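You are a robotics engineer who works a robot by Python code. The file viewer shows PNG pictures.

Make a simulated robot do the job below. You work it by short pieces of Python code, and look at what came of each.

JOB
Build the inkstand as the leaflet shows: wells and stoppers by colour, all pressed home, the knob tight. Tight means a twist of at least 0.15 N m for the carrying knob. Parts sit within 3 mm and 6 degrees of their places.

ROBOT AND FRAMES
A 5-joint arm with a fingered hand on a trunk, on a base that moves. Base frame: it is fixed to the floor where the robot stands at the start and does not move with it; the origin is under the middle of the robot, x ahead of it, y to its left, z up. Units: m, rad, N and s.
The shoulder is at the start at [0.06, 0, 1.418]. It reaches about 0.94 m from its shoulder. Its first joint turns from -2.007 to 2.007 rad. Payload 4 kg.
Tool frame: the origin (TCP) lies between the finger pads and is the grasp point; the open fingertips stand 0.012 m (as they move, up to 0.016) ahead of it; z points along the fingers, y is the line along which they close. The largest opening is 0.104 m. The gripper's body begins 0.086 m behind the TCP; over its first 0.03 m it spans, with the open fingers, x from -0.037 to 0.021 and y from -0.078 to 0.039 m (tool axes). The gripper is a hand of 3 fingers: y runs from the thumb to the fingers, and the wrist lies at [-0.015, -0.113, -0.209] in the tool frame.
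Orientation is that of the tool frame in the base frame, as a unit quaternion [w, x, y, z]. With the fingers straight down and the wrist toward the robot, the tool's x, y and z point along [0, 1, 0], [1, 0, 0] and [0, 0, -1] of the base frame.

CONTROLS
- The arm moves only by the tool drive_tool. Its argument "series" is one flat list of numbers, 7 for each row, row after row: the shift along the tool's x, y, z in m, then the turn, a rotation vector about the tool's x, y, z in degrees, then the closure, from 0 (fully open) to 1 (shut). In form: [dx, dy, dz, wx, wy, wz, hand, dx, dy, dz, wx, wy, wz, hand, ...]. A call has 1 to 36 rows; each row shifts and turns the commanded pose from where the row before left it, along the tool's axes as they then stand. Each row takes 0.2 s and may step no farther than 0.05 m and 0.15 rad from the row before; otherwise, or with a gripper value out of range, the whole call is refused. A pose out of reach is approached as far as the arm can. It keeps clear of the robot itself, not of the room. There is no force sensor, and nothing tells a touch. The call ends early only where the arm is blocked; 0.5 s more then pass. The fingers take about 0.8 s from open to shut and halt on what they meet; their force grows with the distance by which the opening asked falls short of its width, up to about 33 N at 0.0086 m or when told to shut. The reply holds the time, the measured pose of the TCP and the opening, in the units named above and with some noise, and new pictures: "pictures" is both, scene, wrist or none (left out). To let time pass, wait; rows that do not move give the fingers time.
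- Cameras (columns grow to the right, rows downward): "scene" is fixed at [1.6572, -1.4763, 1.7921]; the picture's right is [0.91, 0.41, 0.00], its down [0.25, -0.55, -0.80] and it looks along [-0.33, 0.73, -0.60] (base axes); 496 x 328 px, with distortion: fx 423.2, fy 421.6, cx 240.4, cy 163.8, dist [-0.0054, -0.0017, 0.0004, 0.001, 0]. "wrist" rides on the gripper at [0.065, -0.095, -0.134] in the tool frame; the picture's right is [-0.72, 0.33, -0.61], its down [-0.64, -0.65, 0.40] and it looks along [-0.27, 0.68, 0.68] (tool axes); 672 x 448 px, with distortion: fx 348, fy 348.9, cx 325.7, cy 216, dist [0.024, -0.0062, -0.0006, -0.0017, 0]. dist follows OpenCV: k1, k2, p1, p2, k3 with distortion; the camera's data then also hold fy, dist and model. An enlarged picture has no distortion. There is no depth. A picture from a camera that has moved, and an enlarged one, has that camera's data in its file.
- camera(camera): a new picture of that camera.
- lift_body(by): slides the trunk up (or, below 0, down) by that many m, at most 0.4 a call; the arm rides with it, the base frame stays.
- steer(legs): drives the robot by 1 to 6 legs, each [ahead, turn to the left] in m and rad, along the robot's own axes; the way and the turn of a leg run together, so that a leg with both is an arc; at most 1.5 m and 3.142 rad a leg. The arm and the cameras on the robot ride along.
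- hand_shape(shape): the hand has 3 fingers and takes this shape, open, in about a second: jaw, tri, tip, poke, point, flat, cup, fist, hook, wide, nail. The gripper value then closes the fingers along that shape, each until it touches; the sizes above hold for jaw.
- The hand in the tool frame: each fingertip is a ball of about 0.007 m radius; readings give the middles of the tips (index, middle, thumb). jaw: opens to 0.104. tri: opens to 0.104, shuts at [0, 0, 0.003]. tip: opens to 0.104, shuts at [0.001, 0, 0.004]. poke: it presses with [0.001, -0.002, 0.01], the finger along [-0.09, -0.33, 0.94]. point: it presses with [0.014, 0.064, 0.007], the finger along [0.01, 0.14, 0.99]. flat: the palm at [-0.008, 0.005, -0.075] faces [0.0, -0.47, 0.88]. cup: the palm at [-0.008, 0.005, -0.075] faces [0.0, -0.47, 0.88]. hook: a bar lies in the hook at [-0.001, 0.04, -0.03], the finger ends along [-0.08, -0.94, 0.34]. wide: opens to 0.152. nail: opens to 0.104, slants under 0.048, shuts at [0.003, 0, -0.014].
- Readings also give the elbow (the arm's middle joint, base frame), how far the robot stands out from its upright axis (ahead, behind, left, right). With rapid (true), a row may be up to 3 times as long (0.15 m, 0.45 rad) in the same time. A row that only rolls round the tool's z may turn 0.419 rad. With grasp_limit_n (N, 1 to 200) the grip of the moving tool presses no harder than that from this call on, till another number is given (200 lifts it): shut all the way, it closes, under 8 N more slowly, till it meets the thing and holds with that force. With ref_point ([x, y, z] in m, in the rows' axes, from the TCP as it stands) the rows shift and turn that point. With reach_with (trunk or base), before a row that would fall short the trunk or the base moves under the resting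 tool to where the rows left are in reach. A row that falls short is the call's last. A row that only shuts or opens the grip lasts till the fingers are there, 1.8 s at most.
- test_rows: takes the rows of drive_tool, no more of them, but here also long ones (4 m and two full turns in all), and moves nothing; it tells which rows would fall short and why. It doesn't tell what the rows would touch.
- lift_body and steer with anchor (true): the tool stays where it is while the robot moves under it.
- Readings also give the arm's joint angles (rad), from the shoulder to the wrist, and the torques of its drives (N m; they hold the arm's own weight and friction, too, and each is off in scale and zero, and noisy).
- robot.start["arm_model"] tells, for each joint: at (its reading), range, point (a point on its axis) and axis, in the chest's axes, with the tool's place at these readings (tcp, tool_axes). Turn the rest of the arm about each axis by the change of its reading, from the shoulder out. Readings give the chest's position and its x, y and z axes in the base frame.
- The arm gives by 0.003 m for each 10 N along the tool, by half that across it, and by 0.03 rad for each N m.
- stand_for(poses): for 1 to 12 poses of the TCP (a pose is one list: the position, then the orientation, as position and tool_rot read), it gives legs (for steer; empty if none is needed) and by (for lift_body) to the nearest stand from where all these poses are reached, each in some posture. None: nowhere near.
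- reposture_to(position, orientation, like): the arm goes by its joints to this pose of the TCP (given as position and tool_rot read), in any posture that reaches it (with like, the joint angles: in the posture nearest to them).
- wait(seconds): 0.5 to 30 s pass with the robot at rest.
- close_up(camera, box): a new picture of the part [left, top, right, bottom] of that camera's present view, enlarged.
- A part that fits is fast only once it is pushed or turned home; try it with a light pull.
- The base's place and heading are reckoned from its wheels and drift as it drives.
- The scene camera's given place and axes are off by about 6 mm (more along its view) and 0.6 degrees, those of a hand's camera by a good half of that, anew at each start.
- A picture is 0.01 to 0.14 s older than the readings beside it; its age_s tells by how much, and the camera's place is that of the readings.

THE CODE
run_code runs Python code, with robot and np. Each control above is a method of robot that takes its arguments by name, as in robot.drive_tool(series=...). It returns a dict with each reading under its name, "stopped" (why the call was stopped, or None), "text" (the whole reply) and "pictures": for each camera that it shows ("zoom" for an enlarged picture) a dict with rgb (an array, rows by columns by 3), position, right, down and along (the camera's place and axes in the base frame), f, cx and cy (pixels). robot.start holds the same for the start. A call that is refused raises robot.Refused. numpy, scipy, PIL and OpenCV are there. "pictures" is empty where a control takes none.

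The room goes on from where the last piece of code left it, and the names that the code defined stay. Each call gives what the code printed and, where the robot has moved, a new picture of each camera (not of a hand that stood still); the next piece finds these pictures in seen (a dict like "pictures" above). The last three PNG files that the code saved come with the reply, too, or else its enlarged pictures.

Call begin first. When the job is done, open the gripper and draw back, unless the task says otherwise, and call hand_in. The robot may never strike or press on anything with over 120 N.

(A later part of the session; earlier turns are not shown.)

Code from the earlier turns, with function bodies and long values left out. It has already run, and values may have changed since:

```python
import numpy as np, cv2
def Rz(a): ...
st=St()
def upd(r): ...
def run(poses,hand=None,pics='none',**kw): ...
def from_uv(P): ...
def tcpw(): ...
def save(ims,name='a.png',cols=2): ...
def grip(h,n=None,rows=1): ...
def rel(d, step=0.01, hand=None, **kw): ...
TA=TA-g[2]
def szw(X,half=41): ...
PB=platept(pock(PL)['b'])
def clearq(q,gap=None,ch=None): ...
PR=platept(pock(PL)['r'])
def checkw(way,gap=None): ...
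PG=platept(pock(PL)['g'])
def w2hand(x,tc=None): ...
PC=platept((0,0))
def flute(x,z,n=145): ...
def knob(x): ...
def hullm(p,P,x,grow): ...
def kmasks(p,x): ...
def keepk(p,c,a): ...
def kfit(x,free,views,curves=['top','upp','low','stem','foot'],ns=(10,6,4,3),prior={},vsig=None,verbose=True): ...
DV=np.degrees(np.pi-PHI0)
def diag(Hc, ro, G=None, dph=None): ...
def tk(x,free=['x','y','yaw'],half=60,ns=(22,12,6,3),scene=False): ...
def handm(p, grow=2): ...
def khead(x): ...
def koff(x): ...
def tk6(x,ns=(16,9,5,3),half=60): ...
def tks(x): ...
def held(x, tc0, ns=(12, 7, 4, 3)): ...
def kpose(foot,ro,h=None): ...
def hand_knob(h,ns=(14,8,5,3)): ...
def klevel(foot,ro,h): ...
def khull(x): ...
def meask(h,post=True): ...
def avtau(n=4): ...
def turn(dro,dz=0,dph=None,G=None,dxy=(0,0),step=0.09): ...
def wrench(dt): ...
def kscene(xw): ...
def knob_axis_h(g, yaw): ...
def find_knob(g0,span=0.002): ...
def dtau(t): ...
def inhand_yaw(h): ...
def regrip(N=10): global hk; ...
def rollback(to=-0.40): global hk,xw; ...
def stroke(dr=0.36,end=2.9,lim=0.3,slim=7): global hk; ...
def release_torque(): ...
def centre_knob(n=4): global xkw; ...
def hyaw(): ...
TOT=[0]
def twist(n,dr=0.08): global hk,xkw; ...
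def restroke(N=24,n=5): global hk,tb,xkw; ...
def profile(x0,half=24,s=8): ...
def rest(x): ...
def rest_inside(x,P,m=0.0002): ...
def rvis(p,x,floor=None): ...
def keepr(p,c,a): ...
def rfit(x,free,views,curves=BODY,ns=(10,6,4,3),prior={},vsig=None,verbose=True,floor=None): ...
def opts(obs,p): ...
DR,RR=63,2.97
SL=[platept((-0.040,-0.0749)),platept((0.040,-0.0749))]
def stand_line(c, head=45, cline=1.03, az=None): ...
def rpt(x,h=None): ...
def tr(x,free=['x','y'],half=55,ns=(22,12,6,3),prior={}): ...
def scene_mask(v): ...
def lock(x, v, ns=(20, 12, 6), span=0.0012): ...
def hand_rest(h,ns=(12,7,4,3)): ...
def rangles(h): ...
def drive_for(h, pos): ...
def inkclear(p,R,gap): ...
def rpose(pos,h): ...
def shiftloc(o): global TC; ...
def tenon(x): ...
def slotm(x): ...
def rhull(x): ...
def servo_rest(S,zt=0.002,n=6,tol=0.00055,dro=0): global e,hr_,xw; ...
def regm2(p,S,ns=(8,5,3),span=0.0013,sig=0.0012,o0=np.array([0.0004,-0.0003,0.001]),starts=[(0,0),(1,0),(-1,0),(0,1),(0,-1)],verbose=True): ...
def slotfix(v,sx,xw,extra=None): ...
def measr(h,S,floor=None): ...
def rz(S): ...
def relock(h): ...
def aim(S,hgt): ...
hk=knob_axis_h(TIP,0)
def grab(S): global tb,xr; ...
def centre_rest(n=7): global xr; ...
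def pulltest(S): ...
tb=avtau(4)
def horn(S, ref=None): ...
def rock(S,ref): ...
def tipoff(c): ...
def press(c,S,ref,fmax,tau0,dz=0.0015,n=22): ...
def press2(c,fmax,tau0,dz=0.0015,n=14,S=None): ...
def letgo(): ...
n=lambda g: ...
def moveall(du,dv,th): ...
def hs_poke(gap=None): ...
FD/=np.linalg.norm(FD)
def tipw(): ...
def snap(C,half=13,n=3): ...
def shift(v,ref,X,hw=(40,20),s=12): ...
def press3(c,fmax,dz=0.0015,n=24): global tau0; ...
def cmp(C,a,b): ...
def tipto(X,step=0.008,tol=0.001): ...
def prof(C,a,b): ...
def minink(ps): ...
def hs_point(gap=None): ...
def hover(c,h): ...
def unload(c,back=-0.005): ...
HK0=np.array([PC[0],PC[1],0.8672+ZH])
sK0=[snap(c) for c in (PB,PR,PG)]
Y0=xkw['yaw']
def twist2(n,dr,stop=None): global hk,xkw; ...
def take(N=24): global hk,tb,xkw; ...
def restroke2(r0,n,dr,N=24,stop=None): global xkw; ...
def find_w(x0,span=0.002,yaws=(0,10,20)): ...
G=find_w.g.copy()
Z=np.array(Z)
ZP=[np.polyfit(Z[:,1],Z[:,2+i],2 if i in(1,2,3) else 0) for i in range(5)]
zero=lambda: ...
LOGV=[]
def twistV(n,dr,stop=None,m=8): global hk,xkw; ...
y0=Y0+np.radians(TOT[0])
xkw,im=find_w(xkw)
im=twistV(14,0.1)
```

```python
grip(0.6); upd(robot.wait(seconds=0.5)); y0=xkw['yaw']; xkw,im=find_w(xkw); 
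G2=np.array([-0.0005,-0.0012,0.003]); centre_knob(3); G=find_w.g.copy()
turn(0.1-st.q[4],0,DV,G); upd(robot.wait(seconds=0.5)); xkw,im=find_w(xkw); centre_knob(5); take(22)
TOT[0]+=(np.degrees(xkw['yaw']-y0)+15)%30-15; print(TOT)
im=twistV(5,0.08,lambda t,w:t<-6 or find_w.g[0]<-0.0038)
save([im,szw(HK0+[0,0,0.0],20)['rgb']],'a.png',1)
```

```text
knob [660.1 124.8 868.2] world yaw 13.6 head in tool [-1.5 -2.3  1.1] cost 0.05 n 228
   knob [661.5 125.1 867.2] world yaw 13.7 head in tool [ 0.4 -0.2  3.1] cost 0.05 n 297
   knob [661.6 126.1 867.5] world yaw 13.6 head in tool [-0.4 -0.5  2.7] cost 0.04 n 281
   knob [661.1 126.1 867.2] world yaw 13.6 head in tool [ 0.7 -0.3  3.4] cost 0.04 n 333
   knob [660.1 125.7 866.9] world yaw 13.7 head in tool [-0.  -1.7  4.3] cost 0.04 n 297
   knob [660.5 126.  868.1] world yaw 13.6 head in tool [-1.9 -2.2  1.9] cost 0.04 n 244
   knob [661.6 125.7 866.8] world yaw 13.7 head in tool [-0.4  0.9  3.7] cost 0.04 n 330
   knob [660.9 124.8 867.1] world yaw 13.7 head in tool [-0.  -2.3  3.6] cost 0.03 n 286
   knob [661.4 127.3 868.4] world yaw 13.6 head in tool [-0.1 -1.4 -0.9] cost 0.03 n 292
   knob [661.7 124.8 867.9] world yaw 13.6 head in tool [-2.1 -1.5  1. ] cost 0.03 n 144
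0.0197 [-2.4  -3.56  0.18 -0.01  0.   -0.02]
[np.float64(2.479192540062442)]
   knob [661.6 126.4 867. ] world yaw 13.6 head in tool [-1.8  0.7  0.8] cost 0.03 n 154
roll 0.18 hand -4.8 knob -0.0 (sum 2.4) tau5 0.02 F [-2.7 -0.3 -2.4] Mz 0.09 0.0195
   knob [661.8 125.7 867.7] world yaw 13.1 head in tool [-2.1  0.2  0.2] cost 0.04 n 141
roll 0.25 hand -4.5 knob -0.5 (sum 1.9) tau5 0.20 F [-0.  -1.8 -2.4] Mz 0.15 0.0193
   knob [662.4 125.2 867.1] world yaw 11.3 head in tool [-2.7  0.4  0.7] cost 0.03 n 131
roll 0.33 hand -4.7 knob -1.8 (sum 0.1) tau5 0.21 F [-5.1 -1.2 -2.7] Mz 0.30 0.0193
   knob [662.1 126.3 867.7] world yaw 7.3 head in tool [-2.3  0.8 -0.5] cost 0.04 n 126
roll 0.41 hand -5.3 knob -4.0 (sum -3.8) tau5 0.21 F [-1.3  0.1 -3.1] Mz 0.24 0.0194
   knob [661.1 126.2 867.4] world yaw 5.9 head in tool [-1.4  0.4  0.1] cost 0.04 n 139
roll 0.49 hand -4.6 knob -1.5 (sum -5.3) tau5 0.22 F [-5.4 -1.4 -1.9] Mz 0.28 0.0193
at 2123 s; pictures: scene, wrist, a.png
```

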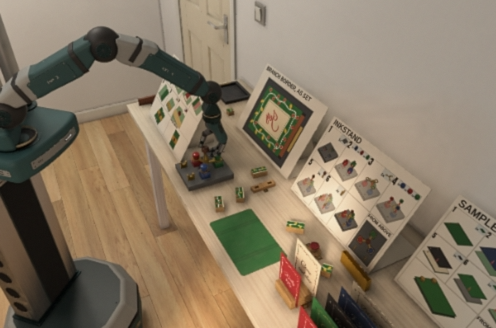

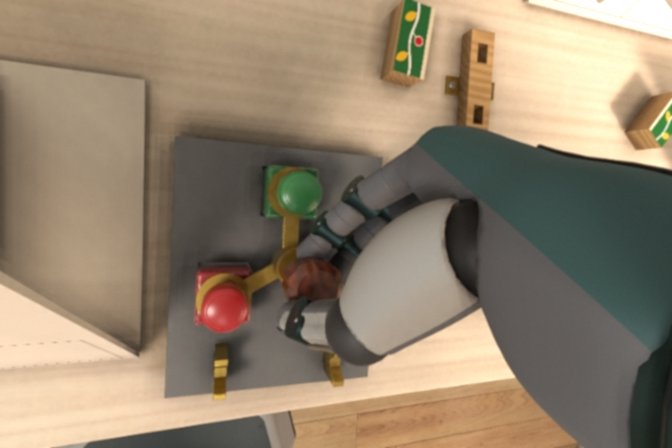

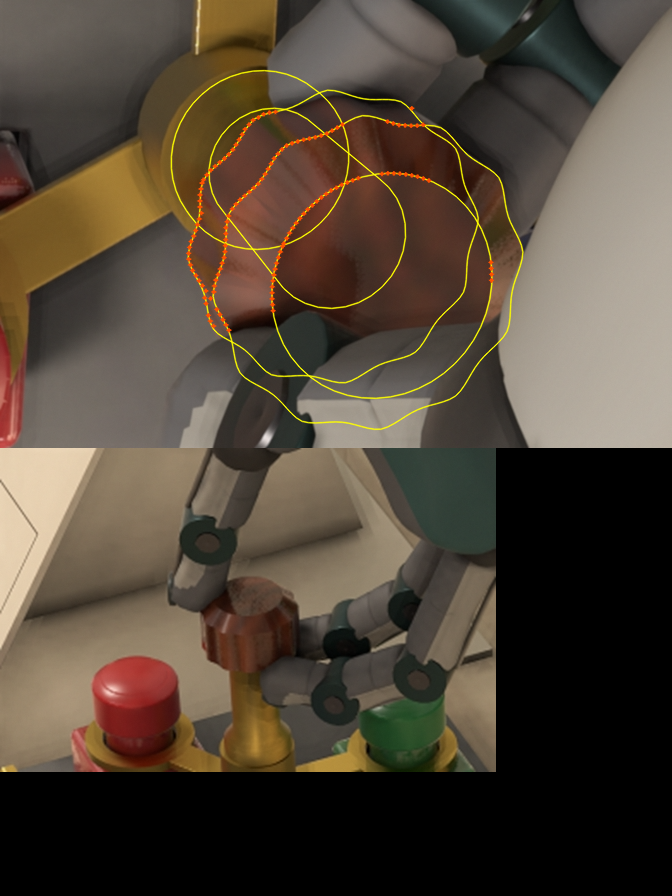

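```python
grip(0.6); upd(robot.wait(seconds=0.5)); xkw,im=find_w(xkw); G=find_w.g.copy()
turn(-0.25,0.001,24,G); turn(-0.15,0.001,12,G); upd(robot.wait(seconds=0.5)); xkw,im=find_w(xkw); YF=xkw['yaw']; print(inkclear(*tcpw(),st.gap))
rel([0,0,0.05],0.006)
ps,cl=checkw([([0.72,0.02,1.0],12,0.15)]); run(ps); upd(robot.wait(seconds=0.5))
sK1=[snap(c) for c in (PB,PR,PG)]
for c,a,b in zip((PB,PR,PG),sK1,sK0): cmp(c,a,b)
save([x for a,b in zip(sK1,sK0) for x in (a['avg'].astype('u1'),np.clip((a['avg']-b['avg'])*3+128,0,255).astype('u1'))],'a.png',2)
```

```text
knob [661.7 126.1 867. ] world yaw 6.5 head in tool [-1.6  0.5  0.7] cost 0.04 n 284
   knob [660.4 124.8 867.5] world yaw 6.5 head in tool [-0.6 -0.2  2.1] cost 0.04 n 303
{'stop': 22.5, 'ring': 44.2, 'knob': 4.5, 'well': 47.6, 'plate': 70.5}
clear [0.0962 0.1494]
top [0.01 0.04 1.  ] well [-0.    0.01  1.  ]
top [ 0.07 -0.02  1.  ] well [0.06 0.   1.  ]
top [0.03 0.03 1.  ] well [0.04 0.04 1.  ]
at 2133 s; pictures: scene, wrist, a.png
```

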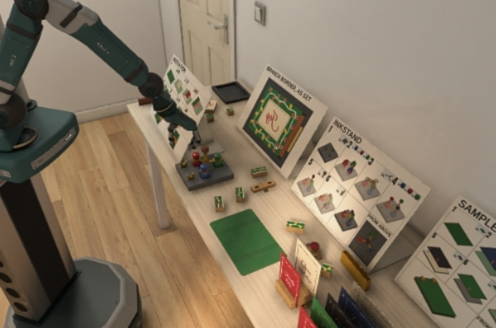

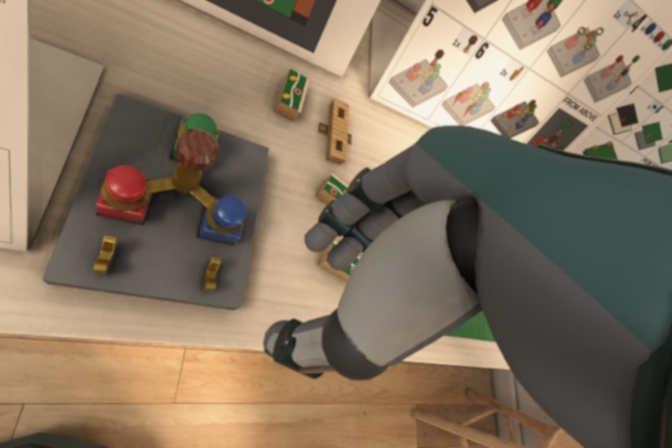

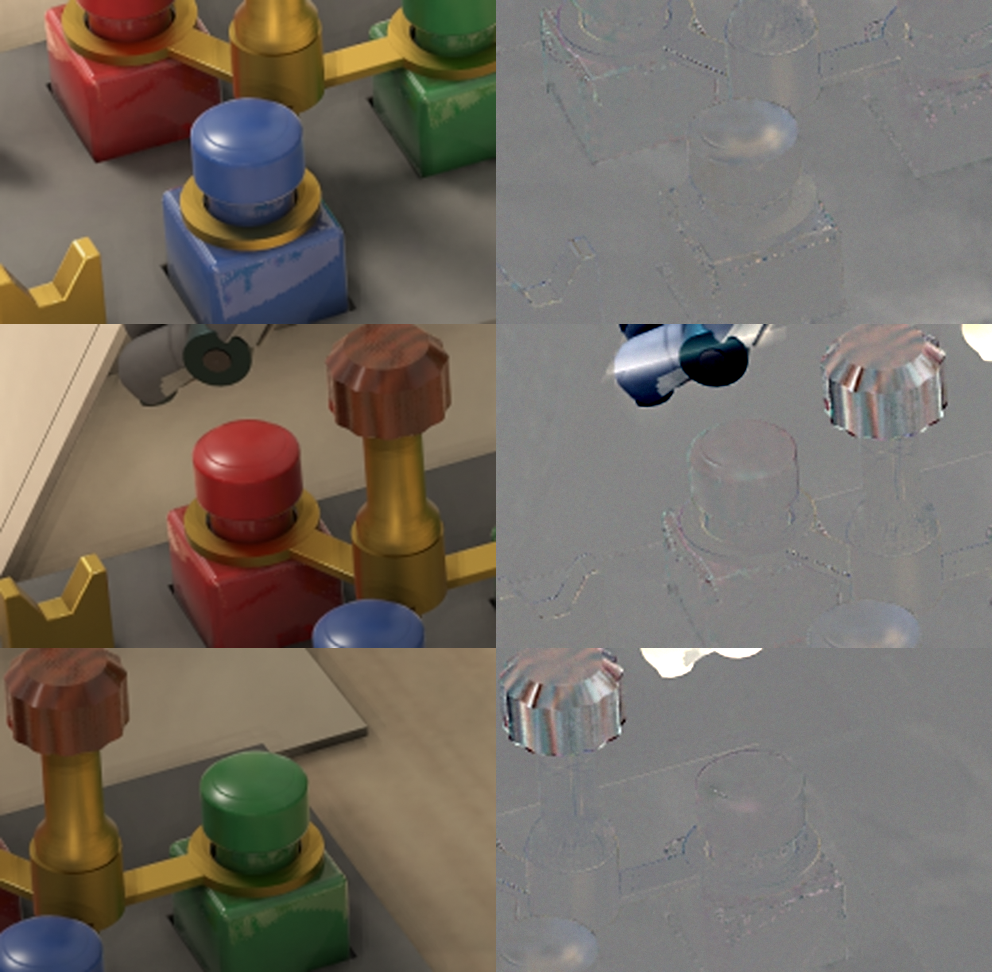

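```python
way=[([0.74,0.0,1.0],30,1.0),([0.74,-0.02,1.0],37,2.2),([0.72,-0.02,1.0],55,RR),([0.67,0.0,0.95],70,RR)]
ps,cl=checkw(way); o=from_uv([0,0,0])[0]; m=min(min(inkclear(Rz(-TA)@(p-o),Rz(-TA)@R,st.gap).values()) for p,R in ps); print(m); assert cl[0]>0.03 and m>20
run(ps); grip(0.5,7); grip(0.705,7); upd(robot.wait(seconds=0.5)); print(st.gap)
refL=horn(SL[0]); refR=horn(SL[1]); sK2=[snap(c) for c in (PB,PR,PG)]
grab(SL[1]); print(horn(SL[1],refR))
save([szw(SL[1]+[0,0.01,0.025],13)['rgb']],'a.png',1)
```

```text
clear [0.1282 0.1322]
77.9
0.0309
yaw y 265.8 {'stop': 0.0, 'ring': 1.7, 'knob': 38.7, 'well': 1.5, 'plate': 2.9}
clear [0.1201 0.0569]
   rest [700.2  50.4 825.3] [-0.8  0.   0. ] grip point in tool [-0.5 -0.3 38. ] cost 0.14 n 176
   rest [700.9  49.8 825.3] [-0.8  0.   0. ] grip point in tool [ 0.   3.4 20.7] cost 0.13 n 182
   rest [700.6  52.2 825.3] [-0.8  0.   0. ] grip point in tool [-1.9  1.8 10.6] cost 0.14 n 167
   rest [700.5  50.6 825.3] [-0.8  0.   0. ] grip point in tool [-1.5  0.9  3.8] cost 0.13 n 182
0.0239 [ 3.3  0.2 -0.2 -0.   0.   0.1]
[-0.09 -0.04  0.98]
at 2155 s; pictures: scene, wrist, a.png
```

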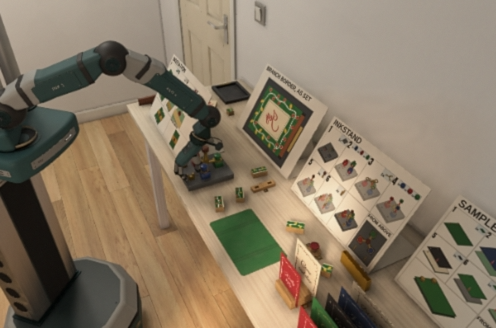

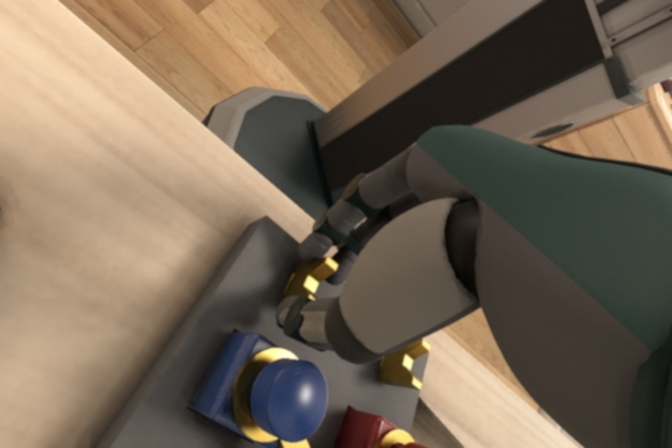

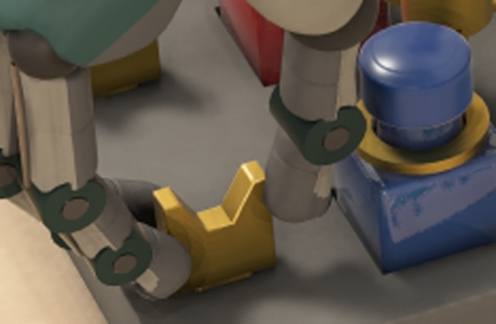

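```python
def pull(S,fmax=8,lift=0.0034):
    ref=horn(S); z0=st.p[2]; w=wrench(avtau(3)-tb); h=np.zeros(3)
    for i in range(14):
        rel([np.clip(w[0]*0.00012,-0.0006,0.0006),np.clip(w[1]*0.00012,-0.0006,0.0006),0.001]); w=wrench(avtau(4)-tb); h=horn(S,ref); print('F',w[:3].round(1),'dz %.1f'%((st.p[2]-z0)*1000),st.gap,h)
        if w[2]<-fmax or -h[1]/810>lift or st.p[2]-z0>0.0052: break
    return ref
refP=pull(SL[1])
save([szw(SL[1]+[0,0.01,0.025],13)['rgb']],'a.png',1)
```

```text
F [-3.2  2.2 -2.4] dz 1.6 0.0199 [-0.01  0.    1.  ]
F [-0.4  3.7 -3.5] dz 2.0 0.0183 [-0.04 -0.01  1.  ]
F [-3.6  3.  -5.2] dz 2.7 0.018 [-0.02 -0.01  1.  ]
F [-0.6  1.7 -0.9] dz 3.6 0.0183 [-2.81 -2.17  0.94]
F [-0.6  0.5 -0.9] dz 5.2 0.0187 [-2.09 -2.42  0.95]
F [-0.4  0.8 -0.3] dz 6.6 0.0187 [-3.07 -4.21  0.93]
at 2165 s; pictures: scene, wrist, a.png
```

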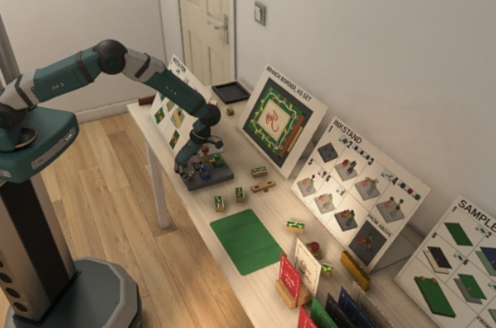

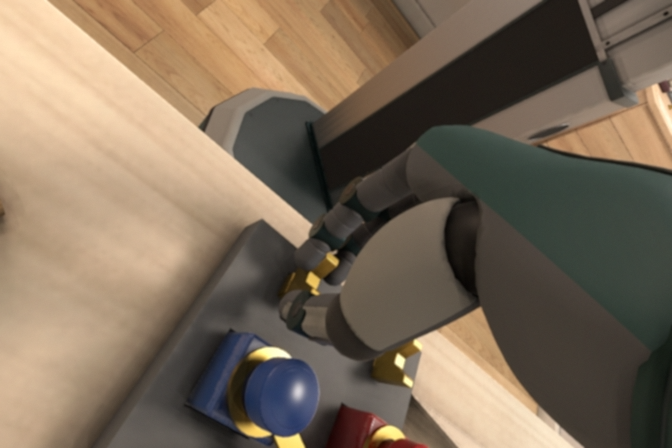

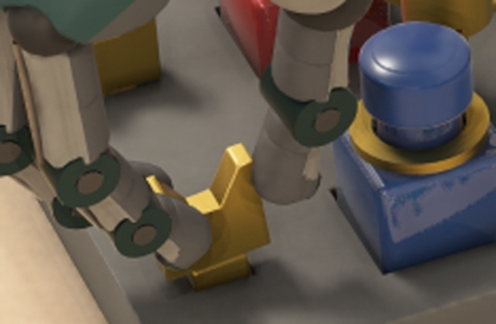

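```python
def seat(S,ref,fmax=11,first=(0,0)):
    w=np.zeros(3)
    for i in range(16):
        lat=np.clip(w[:2]*0.00015,-0.0007,0.0007)+(np.array(first) if i<2 else 0)
        rel([lat[0],lat[1],-0.0012]); w=wrench(avtau(3)-tb); h=horn(S,ref); print('F',w[:3].round(1),'z %.1f'%(st.p[2]*1000),st.gap,h,inkclear(*tcpw(),0.024)['plate'])
        if w[2]>fmax or np.hypot(*w[:2])>8 or st.r['stopped'] or (np.abs(h[:2]).max()<0.25 and w[2]>3): break
seat(SL[1],refP,first=(0,0.0006))
save([szw(SL[1]+[0,0.01,0.025],13)['rgb']],'a.png',1)
```

```text
F [-0.4  0.1 -1.3] z 850.1 0.0187 [-2.14 -2.86  0.95] 9.4
F [-0.4  0.3 -0.4] z 850.0 0.0183 [-2.19 -1.89  0.94] 9.3
F [ 0.   0.  -0.9] z 849.5 0.0183 [-2.22 -1.62  0.93] 8.9
F [ 0.2 -0.3 -0.8] z 847.8 0.0183 [-2.11 -0.75  0.93] 7.2
F [5.9 0.6 1.3] z 845.4 0.0173 [ 0.13 -0.01  0.97] 4.7
F [8.9 1.  4.7] z 845.1 0.0174 [0.12 0.1  0.97] 4.4
at 2172 s; pictures: scene, wrist, a.png
```

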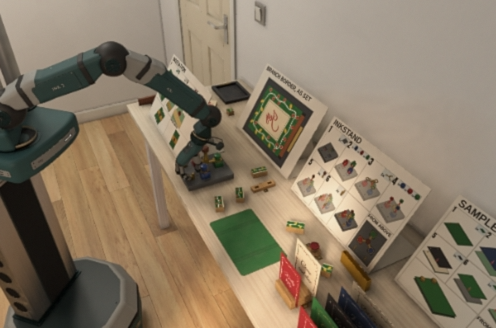

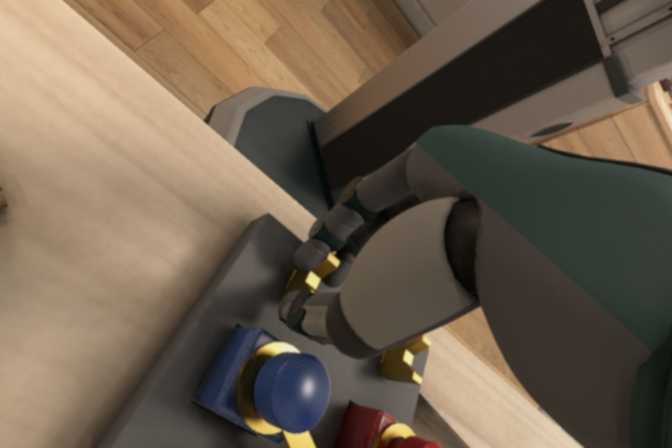

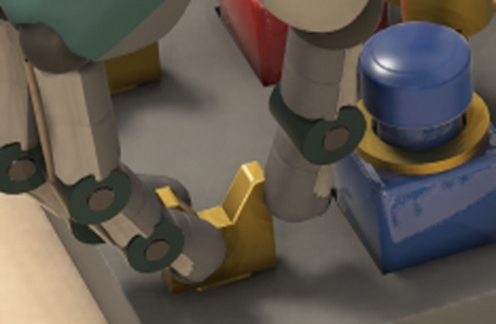

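```python
rel([0.0016,0,0.0003]); print(wrench(avtau(3)-tb)[:3].round(1))
grip(0.79,7); rel([0,-0.0007,0]); grip(0.735,7); print('gap',st.gap, wrench(avtau(3)-tb)[:3].round(1))
for i in range(3): rel([0,-0.0004,0.004],0.004); print(wrench(avtau(2)-tb)[:3].round(1))
rel([0,-0.003,0.025],0.005)
ps,cl=checkw([([0.67,0.0,0.95],70,RR)]); run(ps); grip(0.5,7); grip(0.715,7); upd(robot.wait(seconds=0.5)); print(st.gap)
print('left',horn(SL[0],refL),'right',horn(SL[1],refR)); cmp(PB,snap(PB),sK2[0])
assert 0.0275<st.gap<0.0315
grab(SL[0]); print(horn(SL[0],refL))
save([szw(SL[0]+[0,0.01,0.025],13)['rgb']],'a.png',1)
```

```text
[-7.1  1.6  3.4]
gap 0.0292 [ 0.2 -1.2 -0.2]
[ 0.1 -1.  -1.9]
[-0.2 -0.8 -1.1]
[-1.9  0.2 -0.7]
clear [0.1214 0.0794]
0.0295
left [-0.38  1.01  1.  ] right [0.42 0.85 1.  ]
top [0.26 0.49 1.  ] well [0.32 0.44 0.99]
yaw y 274.6 {'stop': -0.6, 'ring': 1.6, 'knob': 29.6, 'well': 1.6, 'plate': 3.0}
clear [0.0478 0.057 ]
   rest [622.1  50.  825.3] [-0.8  0.   0. ] grip point in tool [ 0.7  1.  34.7] cost 0.13 n 195
   rest [621.2  50.8 825.3] [-0.8  0.   0. ] grip point in tool [-1.   2.  22.8] cost 0.13 n 193
   rest [622.9  51.9 825.3] [-0.8  0.   0. ] grip point in tool [ 1.   2.1 11.1] cost 0.13 n 217
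   rest [621.6  51.6 825.3] [-0.8  0.   0. ] grip point in tool [-4.5  1.5  3.1] cost 0.10 n 183
   rest [621.9  50.  825.3] [-0.8  0.   0. ] grip point in tool [-2.1  2.2  4.5] cost 0.11 n 198
0.0259 [-0.3  2.3 -0.8  0.  -0.  -0. ]
[-0.43  1.    1.  ]
at 2197 s; pictures: scene, wrist, a.png
```

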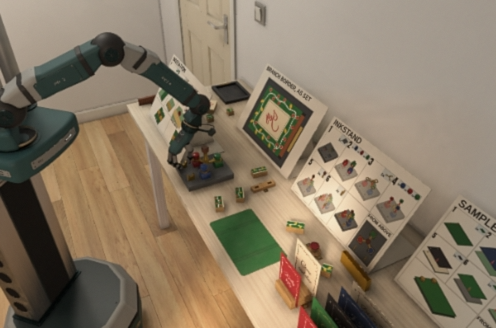

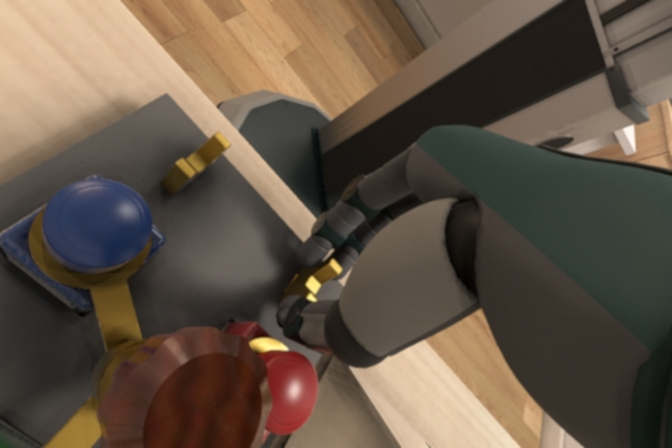

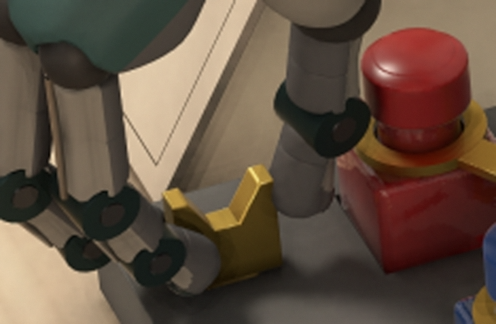

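```python
refP=pull(SL[0],lift=0.0032); a=szw(SL[0]+[0,0.01,0.025],13)['rgb']
save([a],'a.png',1)
```

```text
F [ 0.5  2.5 -1. ] dz 1.0 0.0193 [-0.07  0.01  0.99]
F [-0.3  2.5 -2.4] dz 1.5 0.0179 [-0.2   0.17  0.99]
F [-0.8  2.1 -3.2] dz 1.6 0.0178 [-0.2   0.17  0.99]
F [-0.4  2.  -5.7] dz 2.1 0.0178 [-0.22  0.19  0.98]
F [-2.6  1.4 -1.6] dz 5.8 0.0175 [-0.2  -2.02  0.97]
at 2206 s; pictures: scene, wrist, a.png
```

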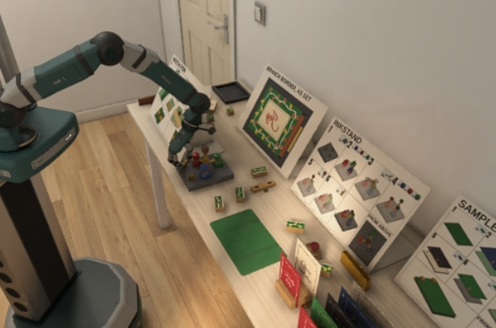

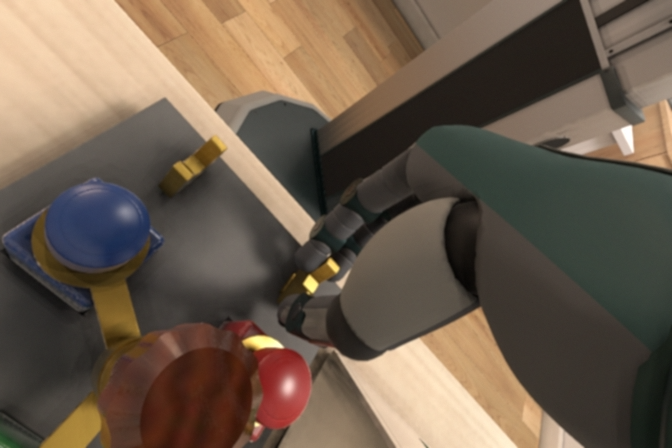

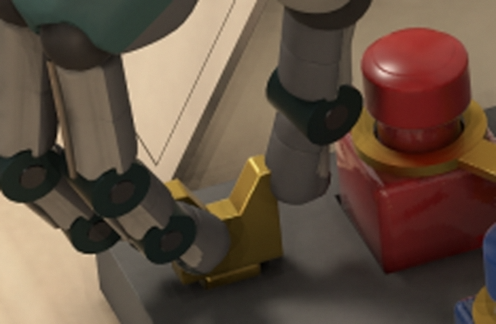

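```python
rel([0,0,0.0015]); print(wrench(avtau(3)-tb)[:3].round(1),horn(SL[0],refP))
def seat(S,ref,fmax=8,first=(0,0)):
    w=np.zeros(3)
    for i in range(16):
        lat=np.clip(w[:2]*0.0001,-0.0005,0.0005)+(np.array(first) if i<2 else 0)
        rel([lat[0],lat[1],-0.0012]); w=wrench(avtau(3)-tb); h=horn(S,ref); print('F',w[:3].round(1),'z %.1f'%(st.p[2]*1000),st.gap,h,inkclear(*tcpw(),0.024)['plate'])
        if w[2]>fmax or np.hypot(*w[:2])>8 or st.r['stopped'] or (np.abs(h[:2]).max()<0.6 and w[2]>2): break
    return h
h=seat(SL[0],refP)
save([szw(SL[0]+[0,0.01,0.025],13)['rgb']],'a.png',1)
```

```text
[-2.4  1.5 -2.5] [-0.34 -2.53  0.97]
F [-2.3  1.6 -1.2] z 848.9 0.0176 [-0.41 -2.36  0.97] 8.3
F [-2.8 -0.9  0.9] z 848.4 0.0176 [-0.01 -2.34  0.98] 7.8
F [-1.7  0.3 -0.6] z 848.2 0.0183 [ 0.32 -0.99  0.99] 7.6
F [-1.8  1.5 -0.2] z 847.3 0.0184 [ 0.18 -0.52  0.99] 6.7
F [-1.   2.   0.7] z 844.7 0.0185 [ 0.08 -0.04  0.99] 4.1
F [-2.5  0.   2.1] z 844.4 0.0187 [0.29 0.08 0.99] 3.8
at 2214 s; pictures: scene, wrist, a.png
```

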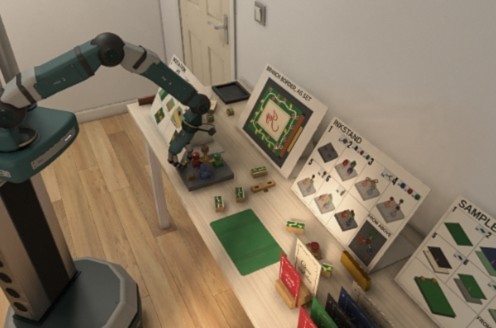

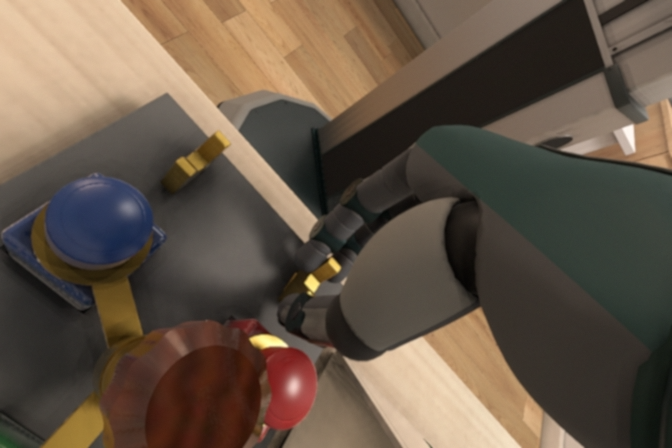

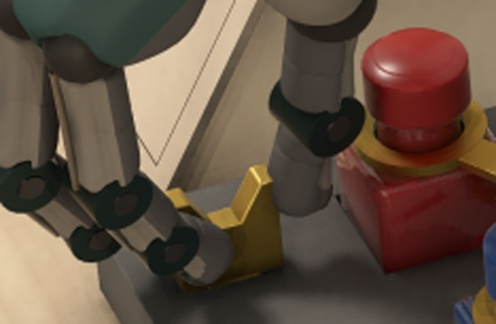

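```python
grip(0.79,7); rel([0,-0.0007,0]); grip(0.735,7); print('gap',st.gap, wrench(avtau(3)-tb)[:3].round(1))
for i in range(3): rel([0,-0.0004,0.004],0.004); print(wrench(avtau(2)-tb)[:3].round(1))
rel([0,-0.003,0.025],0.005)
ps,cl=checkw([([0.67,0.0,0.95],70,RR)]); run(ps); upd(robot.wait(seconds=0.5))
hl,hr=horn(SL[0],refL),horn(SL[1],refR); print('left',hl,'right',hr)
sK3=[snap(c) for c in (PB,PR,PG)]
for c,a,b in zip((PB,PR,PG),sK3,sK2): cmp(c,a,b)
upd(robot.hand_shape(shape='poke')); st.hand=0.0; grip(0.0,200); hs=hs_poke; TB=np.array([0.0025,0.0008,0.0032])
for S in SL:
    for ro in (0.0,0.08):
        wy,R,q=diag(S+[0,0,0.022],ro,TB,-17); print(q.round(2),(R@FD).round(2),inkclear(wy[0],R,0),np.round(clearq(q,0.02),3))
way=[([0.72,-0.02,1.0],55,RR),([0.74,-0.02,1.0],37,2.2),([0.74,0.0,1.0],30,1.0),([0.72,0.02,0.99],5,0.1),diag(SL[1]+[0,0,0.06],0.06,TB,-17)[0]]
ps,cl=checkw(way,0.02); m=minink(ps); print(m); assert cl[0]>0.03 and min(m.values())>20
run(ps); upd(robot.wait(seconds=0.6))
save([x for a,b in zip(sK3,sK2) for x in (a['avg'].astype('u1'),np.clip((a['avg']-b['avg'])*3+128,0,255).astype('u1'))],'a.png',2)
```

```text
gap 0.0274 [-1.2  3.7 -0.7]
[-1.3  4.  -0.7]
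[-0.9  4.1 -0.8]
[-0.5  3.8 -0.7]
clear [0.067  0.0792]
left [-0.18  0.93  1.  ] right [0.44 0.84 1.  ]
top [0.27 0.48 1.  ] well [0.33 0.44 0.99]
top [-0.11  0.46  1.  ] well [-0.26  0.71  0.99]
top [-0.31  0.21  1.  ] well [-0.22  0.24  0.98]
[-0.66  0.89  2.24 -0.94  0.  ] [ 0.05 -0.04 -1.  ] {'stop': 26.3, 'ring': 25.4, 'knob': 39.5, 'well': 24.9, 'plate': 14.4} [0.047 3.    0.036]
[-0.66  0.89  2.25 -0.94  0.08] [-0.02 -0.04 -1.  ] {'stop': 26.3, 'ring': 25.4, 'knob': 39.1, 'well': 24.9, 'plate': 14.4} [0.048 0.    0.036]
[-0.51  0.89  2.21 -0.91  0.  ] [ 0.04 -0.05 -1.  ] {'stop': 25.8, 'ring': 25.2, 'knob': 53.0, 'well': 24.7, 'plate': 14.4} [0.124 6.    0.036]
[-0.5   0.9   2.21 -0.91  0.08] [-0.03 -0.03 -1.  ] {'stop': 26.2, 'ring': 25.3, 'knob': 56.2, 'well': 24.9, 'plate': 14.4} [ 0.124 23.     0.036]
clear [0.13   0.0745]
{'stop': 33.0, 'ring': 40.9, 'knob': 56.9, 'well': 42.7, 'plate': 52.5}
at 2237 s; pictures: scene, wrist, a.png
```

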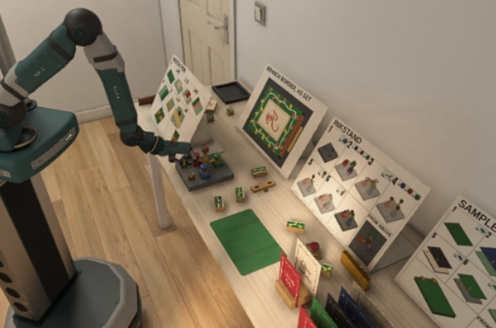

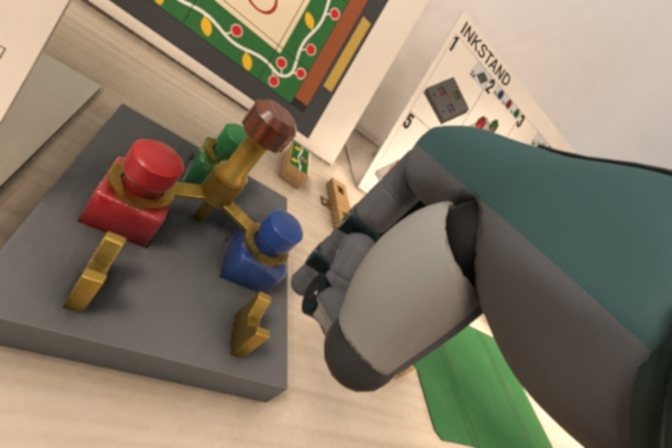

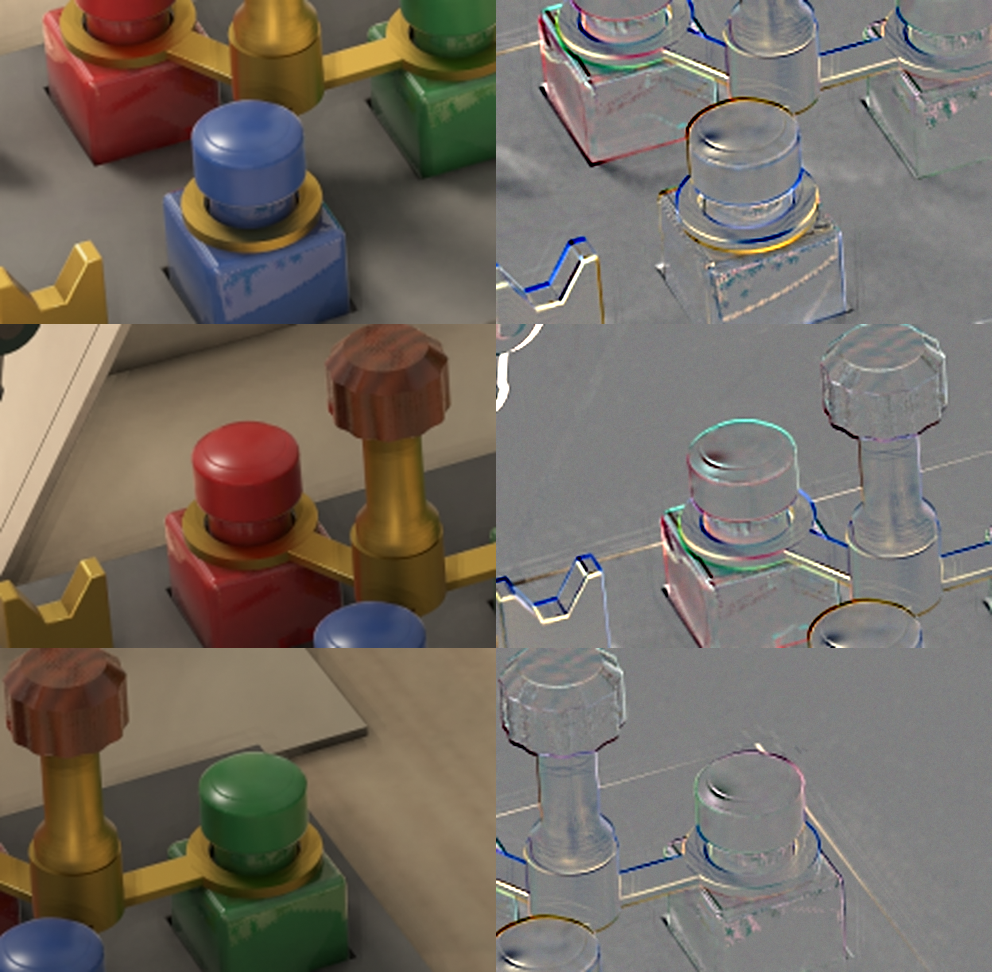

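```python
way=[diag([0.69,0.05,0.925],0.0,TB,-17)[0],diag([0.63,0.06,0.935],-0.12,TB,-18)[0],diag([PR[0],PR[1],0.925],-0.12,TB,-18)[0]]
moveall(0.00075,-0.00052,0.010); print(PC,PR,SL)
ps,cl=checkw(way,0.02); m=minink(ps); print(m); assert cl[0]>0.025 and m['knob']>15
run(ps); upd(robot.wait(seconds=0.6))
PRs=np.array([0.6217,0.1015,0.8249]); sR3=snap(PRs)
cR=PR+[0,0.0015,0]
hover(cR,0.004); press3(cR,14.5); unload(cR,-0.005); sR4=snap(PRs); cmp(PRs,sR4,sR3); cmp(PRs,sR4,sK2[1])
save([sR3['avg'].astype('u1'),sR4['avg'].astype('u1'),np.clip((sR4['avg']-sR3['avg'])*4+128,0,255).astype('u1')],'a.png',2)
```

```text
[0.6626 0.1234 0.8249] [0.6227 0.1006 0.8249] [array([0.6223, 0.0487, 0.8249]), array([0.7023, 0.0484, 0.8249])]
clear [0.0443 0.0945]
{'stop': 41.9, 'ring': 56.0, 'knob': 24.5, 'well': 58.4, 'plate': 72.6}
tip-top [0.9 0.3 3. ] {'stop': 2.9, 'ring': 24.9, 'knob': 13.0, 'well': 28.9, 'plate': 51.9} (np.float64(0.03690711091962538), 7, np.float64(0.07411130765580354))
0 tip [1.  1.4 1.7] F1 0.1 w [ 0.2 -0.  -0.1] [1.9 1.1 2.5]
1 tip [ 1.9  0.8 -0.5] F1 -0.1 w [ 0.6  0.5 -0.1] [1.9 1.1 2.5]
2 tip [ 0.   1.8 -2.2] F1 -0.6 w [ 0.4  0.8 -0.7] [1.9 1.1 2.5]
3 tip [ 0.9  1.7 -2.7] F1 2.0 w [-0.9  1.1  1.7] [ 1.8 -0.1  2.7]
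4 tip [ 2.1  1.4 -1.4] F1 6.9 w [-0.9 -0.3  6.4] [ 1.9 -0.7  2. ]
5 tip [ 0.7  3.  -1.4] F1 9.1 w [0.9 6.2 7.6] [ 3.3 -6.1 -0.7]
6 tip [-0.3  4.1 -0.4] F1 13.8 w [-1.4  3.8 11.9] [ 3.5 -6.3 -0.1]
7 tip [ 1.6  4.9 -1.4] F1 13.8 w [-0.7  4.9 12.1] [ 3.6 -6.6  0. ]
8 tip [ 1.7  5.5 -1.6] F1 18.3 w [ 1.8  4.3 16.9] [ 4.7 -8.  -1.1]
[ 0.2  5.7 -2.5] [ 2.3  4.5 16.7]
[ 0.2  5.4 -2.5] [ 0.6  3.3 10.2]
[ 1.9  3.4 -0.9] [-1.1  1.3  3.8]
[1.  3.3 1.4] [-0.5 -0.1  0.4]
[0.8 3.9 6.8] [ 0.6 -0.7  1. ]
[0.7 2.7 9.4] [0.4 0.  0.1]
top [-0.35  0.25  1.  ] well [-0.04  0.    1.  ]
top [-0.47  0.66  1.  ] well [-0.25  0.79  0.98]
at 2263 s; pictures: scene, wrist, a.png
```

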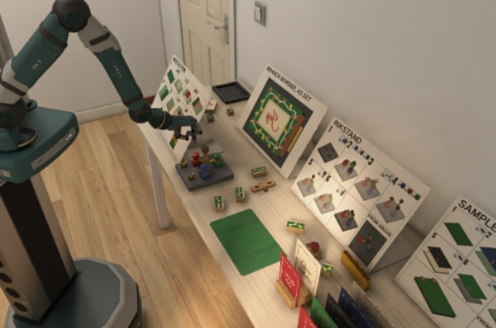

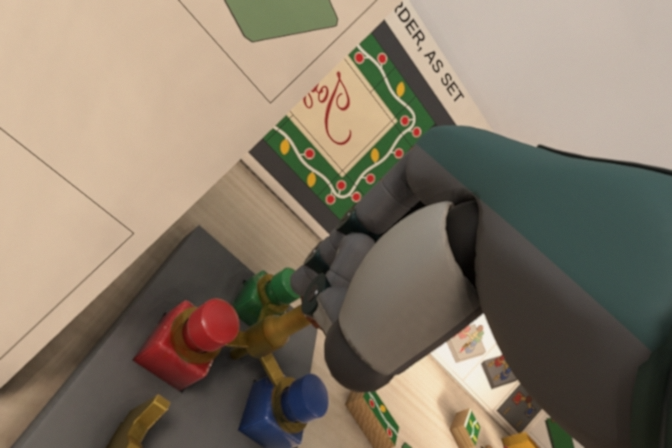

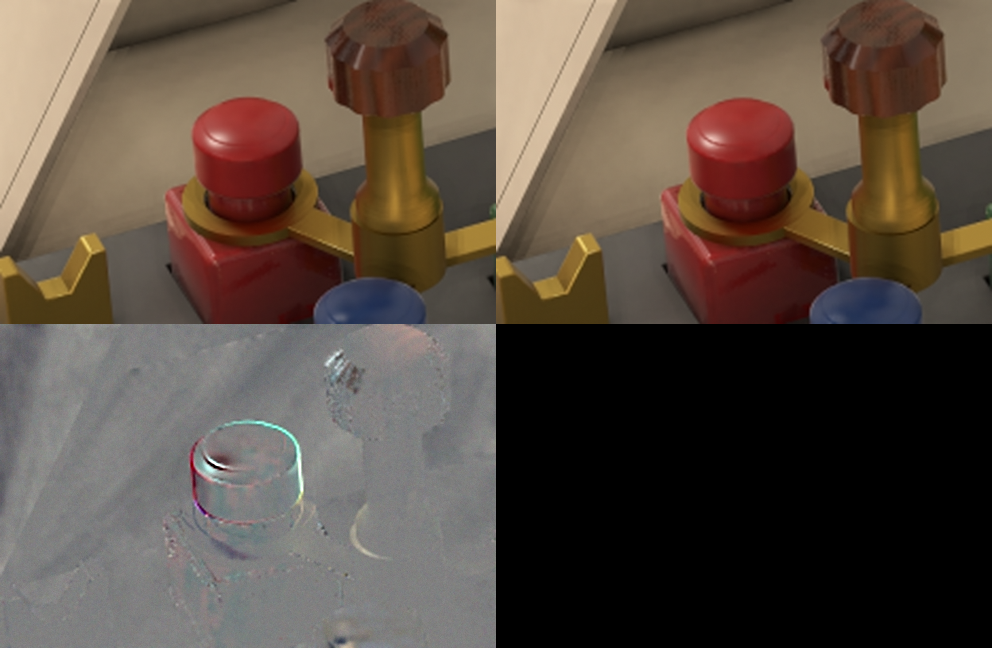

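```python
way=[diag([0.63,0.075,0.94],-0.12,TB,-18)[0],diag([0.70,0.075,0.94],0.1,TB,-17)[0],diag([PB[0],PB[1],0.925],0.1,TB,-17)[0]]
ps,cl=checkw(way,0.02); m=minink(ps); print(m); assert cl[0]>0.025 and m['knob']>15
run(ps); upd(robot.wait(seconds=0.6))
PBs=np.array([0.7013,0.1004,0.8249]); PGs=np.array([0.6625,0.1699,0.8249]); sB5=snap(PBs)
cB=PB+[0,0.002,0]
hover(cB,0.004); press3(cB,16); unload(cB,-0.005); sB6=snap(PBs); cmp(PBs,sB6,sB5)
save([sB5['avg'].astype('u1'),sB6['avg'].astype('u1'),np.clip((sB6['avg']-sB5['avg'])*4+128,0,255).astype('u1')],'a.png',2)
```

```text
clear [0.0679 0.1144]
{'stop': 43.5, 'ring': 65.5, 'knob': 24.1, 'well': 69.5, 'plate': 92.5}
tip-top [-0.8  0.2  2.1] {'stop': 2.0, 'ring': 24.0, 'knob': 18.6, 'well': 28.0, 'plate': 51.0} (np.float64(0.11522204904371926), 23, np.float64(0.07328138626849812))
0 tip [-0.1  1.3  1.8] F1 -0.1 w [-0.2 -0.5  0.5] [3.  0.3 3. ]
1 tip [-0.   1.8  0.4] F1 0.9 w [ 0.  -0.5  0.8] [3.  0.3 3. ]
2 tip [-0.4  0.4 -1.3] F1 -0.4 w [ 0.1 -0.  -0.3] [3.  0.3 3. ]
3 tip [ 0.4  0.1 -1.5] F1 3.7 w [-0.4  0.2  2.9] [2.3 0.2 3.3]
4 tip [ 0.5 -0.1 -1.5] F1 5.3 w [0.3 0.2 5.7] [2.3 0.2 3.3]
5 tip [ 0.3 -0.6 -1.6] F1 9.5 w [-1.8  1.4  9.6] [1.  1.8 3. ]
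6 tip [ 0.6 -0.1 -1.6] F1 11.3 w [-2.1  1.9 10.9] [ 2.5 -0.4  3.1]
7 tip [ 0.3 -0.6 -1.7] F1 13.6 w [ 1.3 -0.1 14. ] [1.9 1.2 3.4]
8 tip [ 0.4 -0.4 -1.7] F1 17.6 w [-1.4  0.7 18.4] [1.9 1.2 3.4]
[ 0.4 -0.4 -1.7] [-1.3  1.2 17.8]
[ 0.5 -0.1 -1.6] [-0.2 -2.4 11.4]
[ 0.8  0.5 -1.3] [ 0.1 -1.1  1.5]
[1.2 1.6 1.1] [-0.6  0.5 -0.2]
[0.4 2.1 5.3] [-0.3 -0.5  0.7]
[1.4 2.3 9.3] [-0.6 -1.3  1.4]
top [0.01 0.   1.  ] well [0.02 0.   1.  ]
at 2285 s; pictures: scene, wrist, a.png
```

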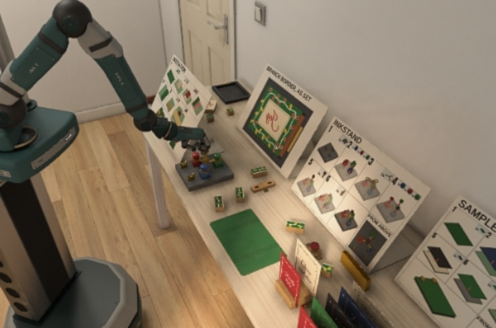

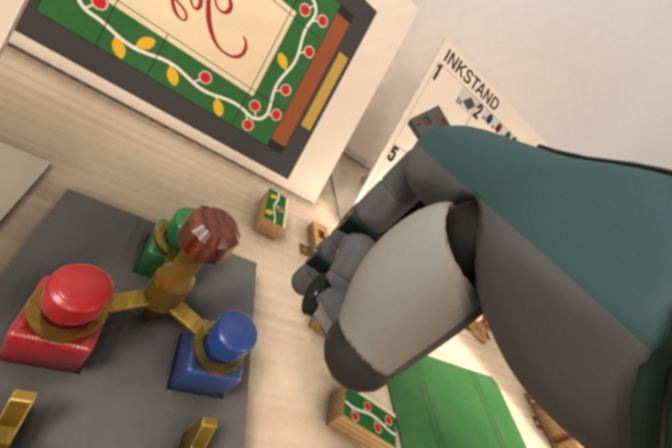

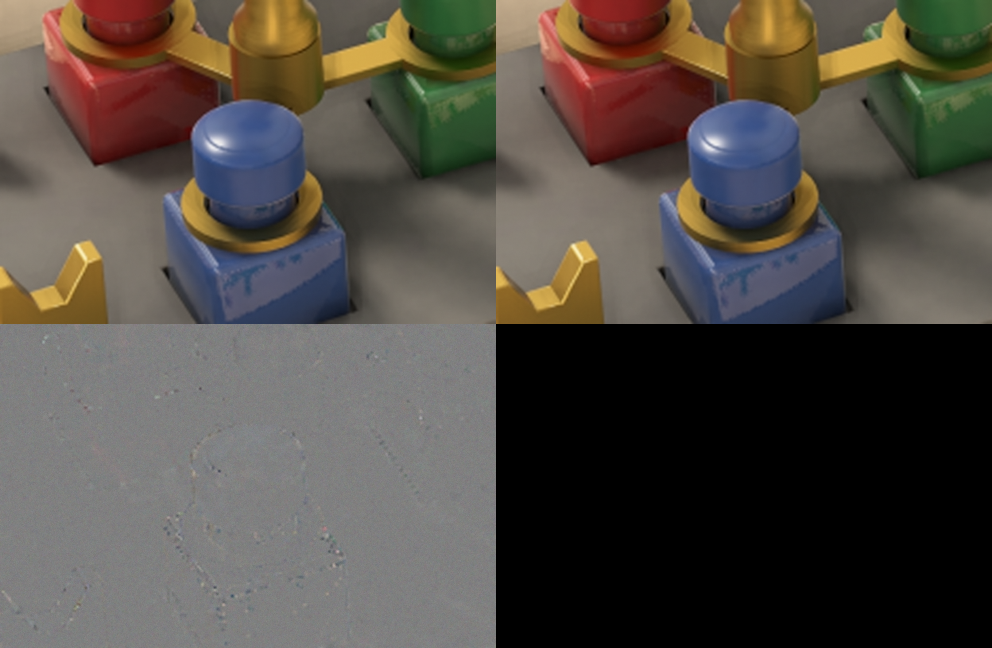

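```python
way=[diag([0.70,0.075,0.94],0.1,TB,-17)[0],diag([0.63,0.075,0.94],-0.08,TB,-19)[0],diag([PR[0],PR[1],0.925],-0.08,TB,-19)[0]]
ps,cl=checkw(way,0.02); m=minink(ps); print(m); assert cl[0]>0.025 and m['knob']>15
run(ps); upd(robot.wait(seconds=0.6)); sR5=snap(PRs)
cR=PR+[0,0.001,0]
hover(cR,0.004); press3(cR,18); unload(cR,-0.005); sR6=snap(PRs); cmp(PRs,sR6,sR5); cmp(PRs,sR6,sK2[1])
save([sR5['avg'].astype('u1'),sR6['avg'].astype('u1'),np.clip((sR6['avg']-sR5['avg'])*4+128,0,255).astype('u1')],'a.png',2)
```

```text
clear [0.0464 0.1144]
{'stop': 43.5, 'ring': 65.5, 'knob': 24.1, 'well': 69.5, 'plate': 92.5}
tip-top [-0.6 -0.7  4.7] {'stop': 4.6, 'ring': 26.6, 'knob': 14.4, 'well': 30.6, 'plate': 53.6} (np.float64(0.039211652090237796), 6, np.float64(0.07464074592455483))
0 tip [-1.2  0.1  3.9] F1 -0.2 w [ 0.2 -0.3 -0. ] [2.  0.8 2.8]
1 tip [ 0.4 -0.4  1.7] F1 -0.4 w [-0.1 -0.   0.1] [2.  0.8 2.8]
2 tip [-1.  -0.7  0.8] F1 -0.2 w [ 0.5 -0.7  0.5] [2.  0.8 2.8]
3 tip [ 0.4 -0.5 -1.9] F1 0.2 w [ 0.5 -0.   0.1] [ 1.4 -0.9  3.5]
4 tip [ 0.3 -2.1 -1.9] F1 3.5 w [1.5 1.1 2.3] [ 1.5 -0.2  3.4]
5 tip [-0.3 -2.1 -2.3] F1 4.6 w [ 1.2 -0.2  5.2] [1.5 0.9 3.9]
6 tip [-0.3 -1.4 -2.3] F1 8.1 w [ 1.3 -0.5  9.3] [1.5 0.9 3.9]
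7 tip [-1.   0.8 -0.8] F1 15.8 w [ 2.2  7.  13. ] [ 3.8 -5.6  0.7]
8 tip [-0.5  2.1 -1. ] F1 17.3 w [-4.5  6.9 15.2] [ 3.  -6.1  0.4]
9 tip [-0.5  2.2 -1.1] F1 22.5 w [-3.1  7.6 19.4] [ 3.  -6.1  0.4]
[-0.5  2.1 -1.1] [-2.9  8.4 18.5]
[-0.6  1.5 -1. ] [-4.3  4.5 11.5]
[-0.7  0.5 -1.2] [-1.   2.4  2.3]
[-0.8  0.8  2. ] [ 0.3 -0.5  0.2]
[-0.8  0.3  5.3] [ 0.3 -0.9  1.4]
[-0.2 -0.7  9.8] [ 0.4 -0.1 -0.4]
top [-0.05  0.04  1.  ] well [-0.02  0.03  1.  ]
top [-0.52  0.69  1.  ] well [-0.25  0.82  0.98]
at 2314 s; pictures: scene, wrist, a.png
```

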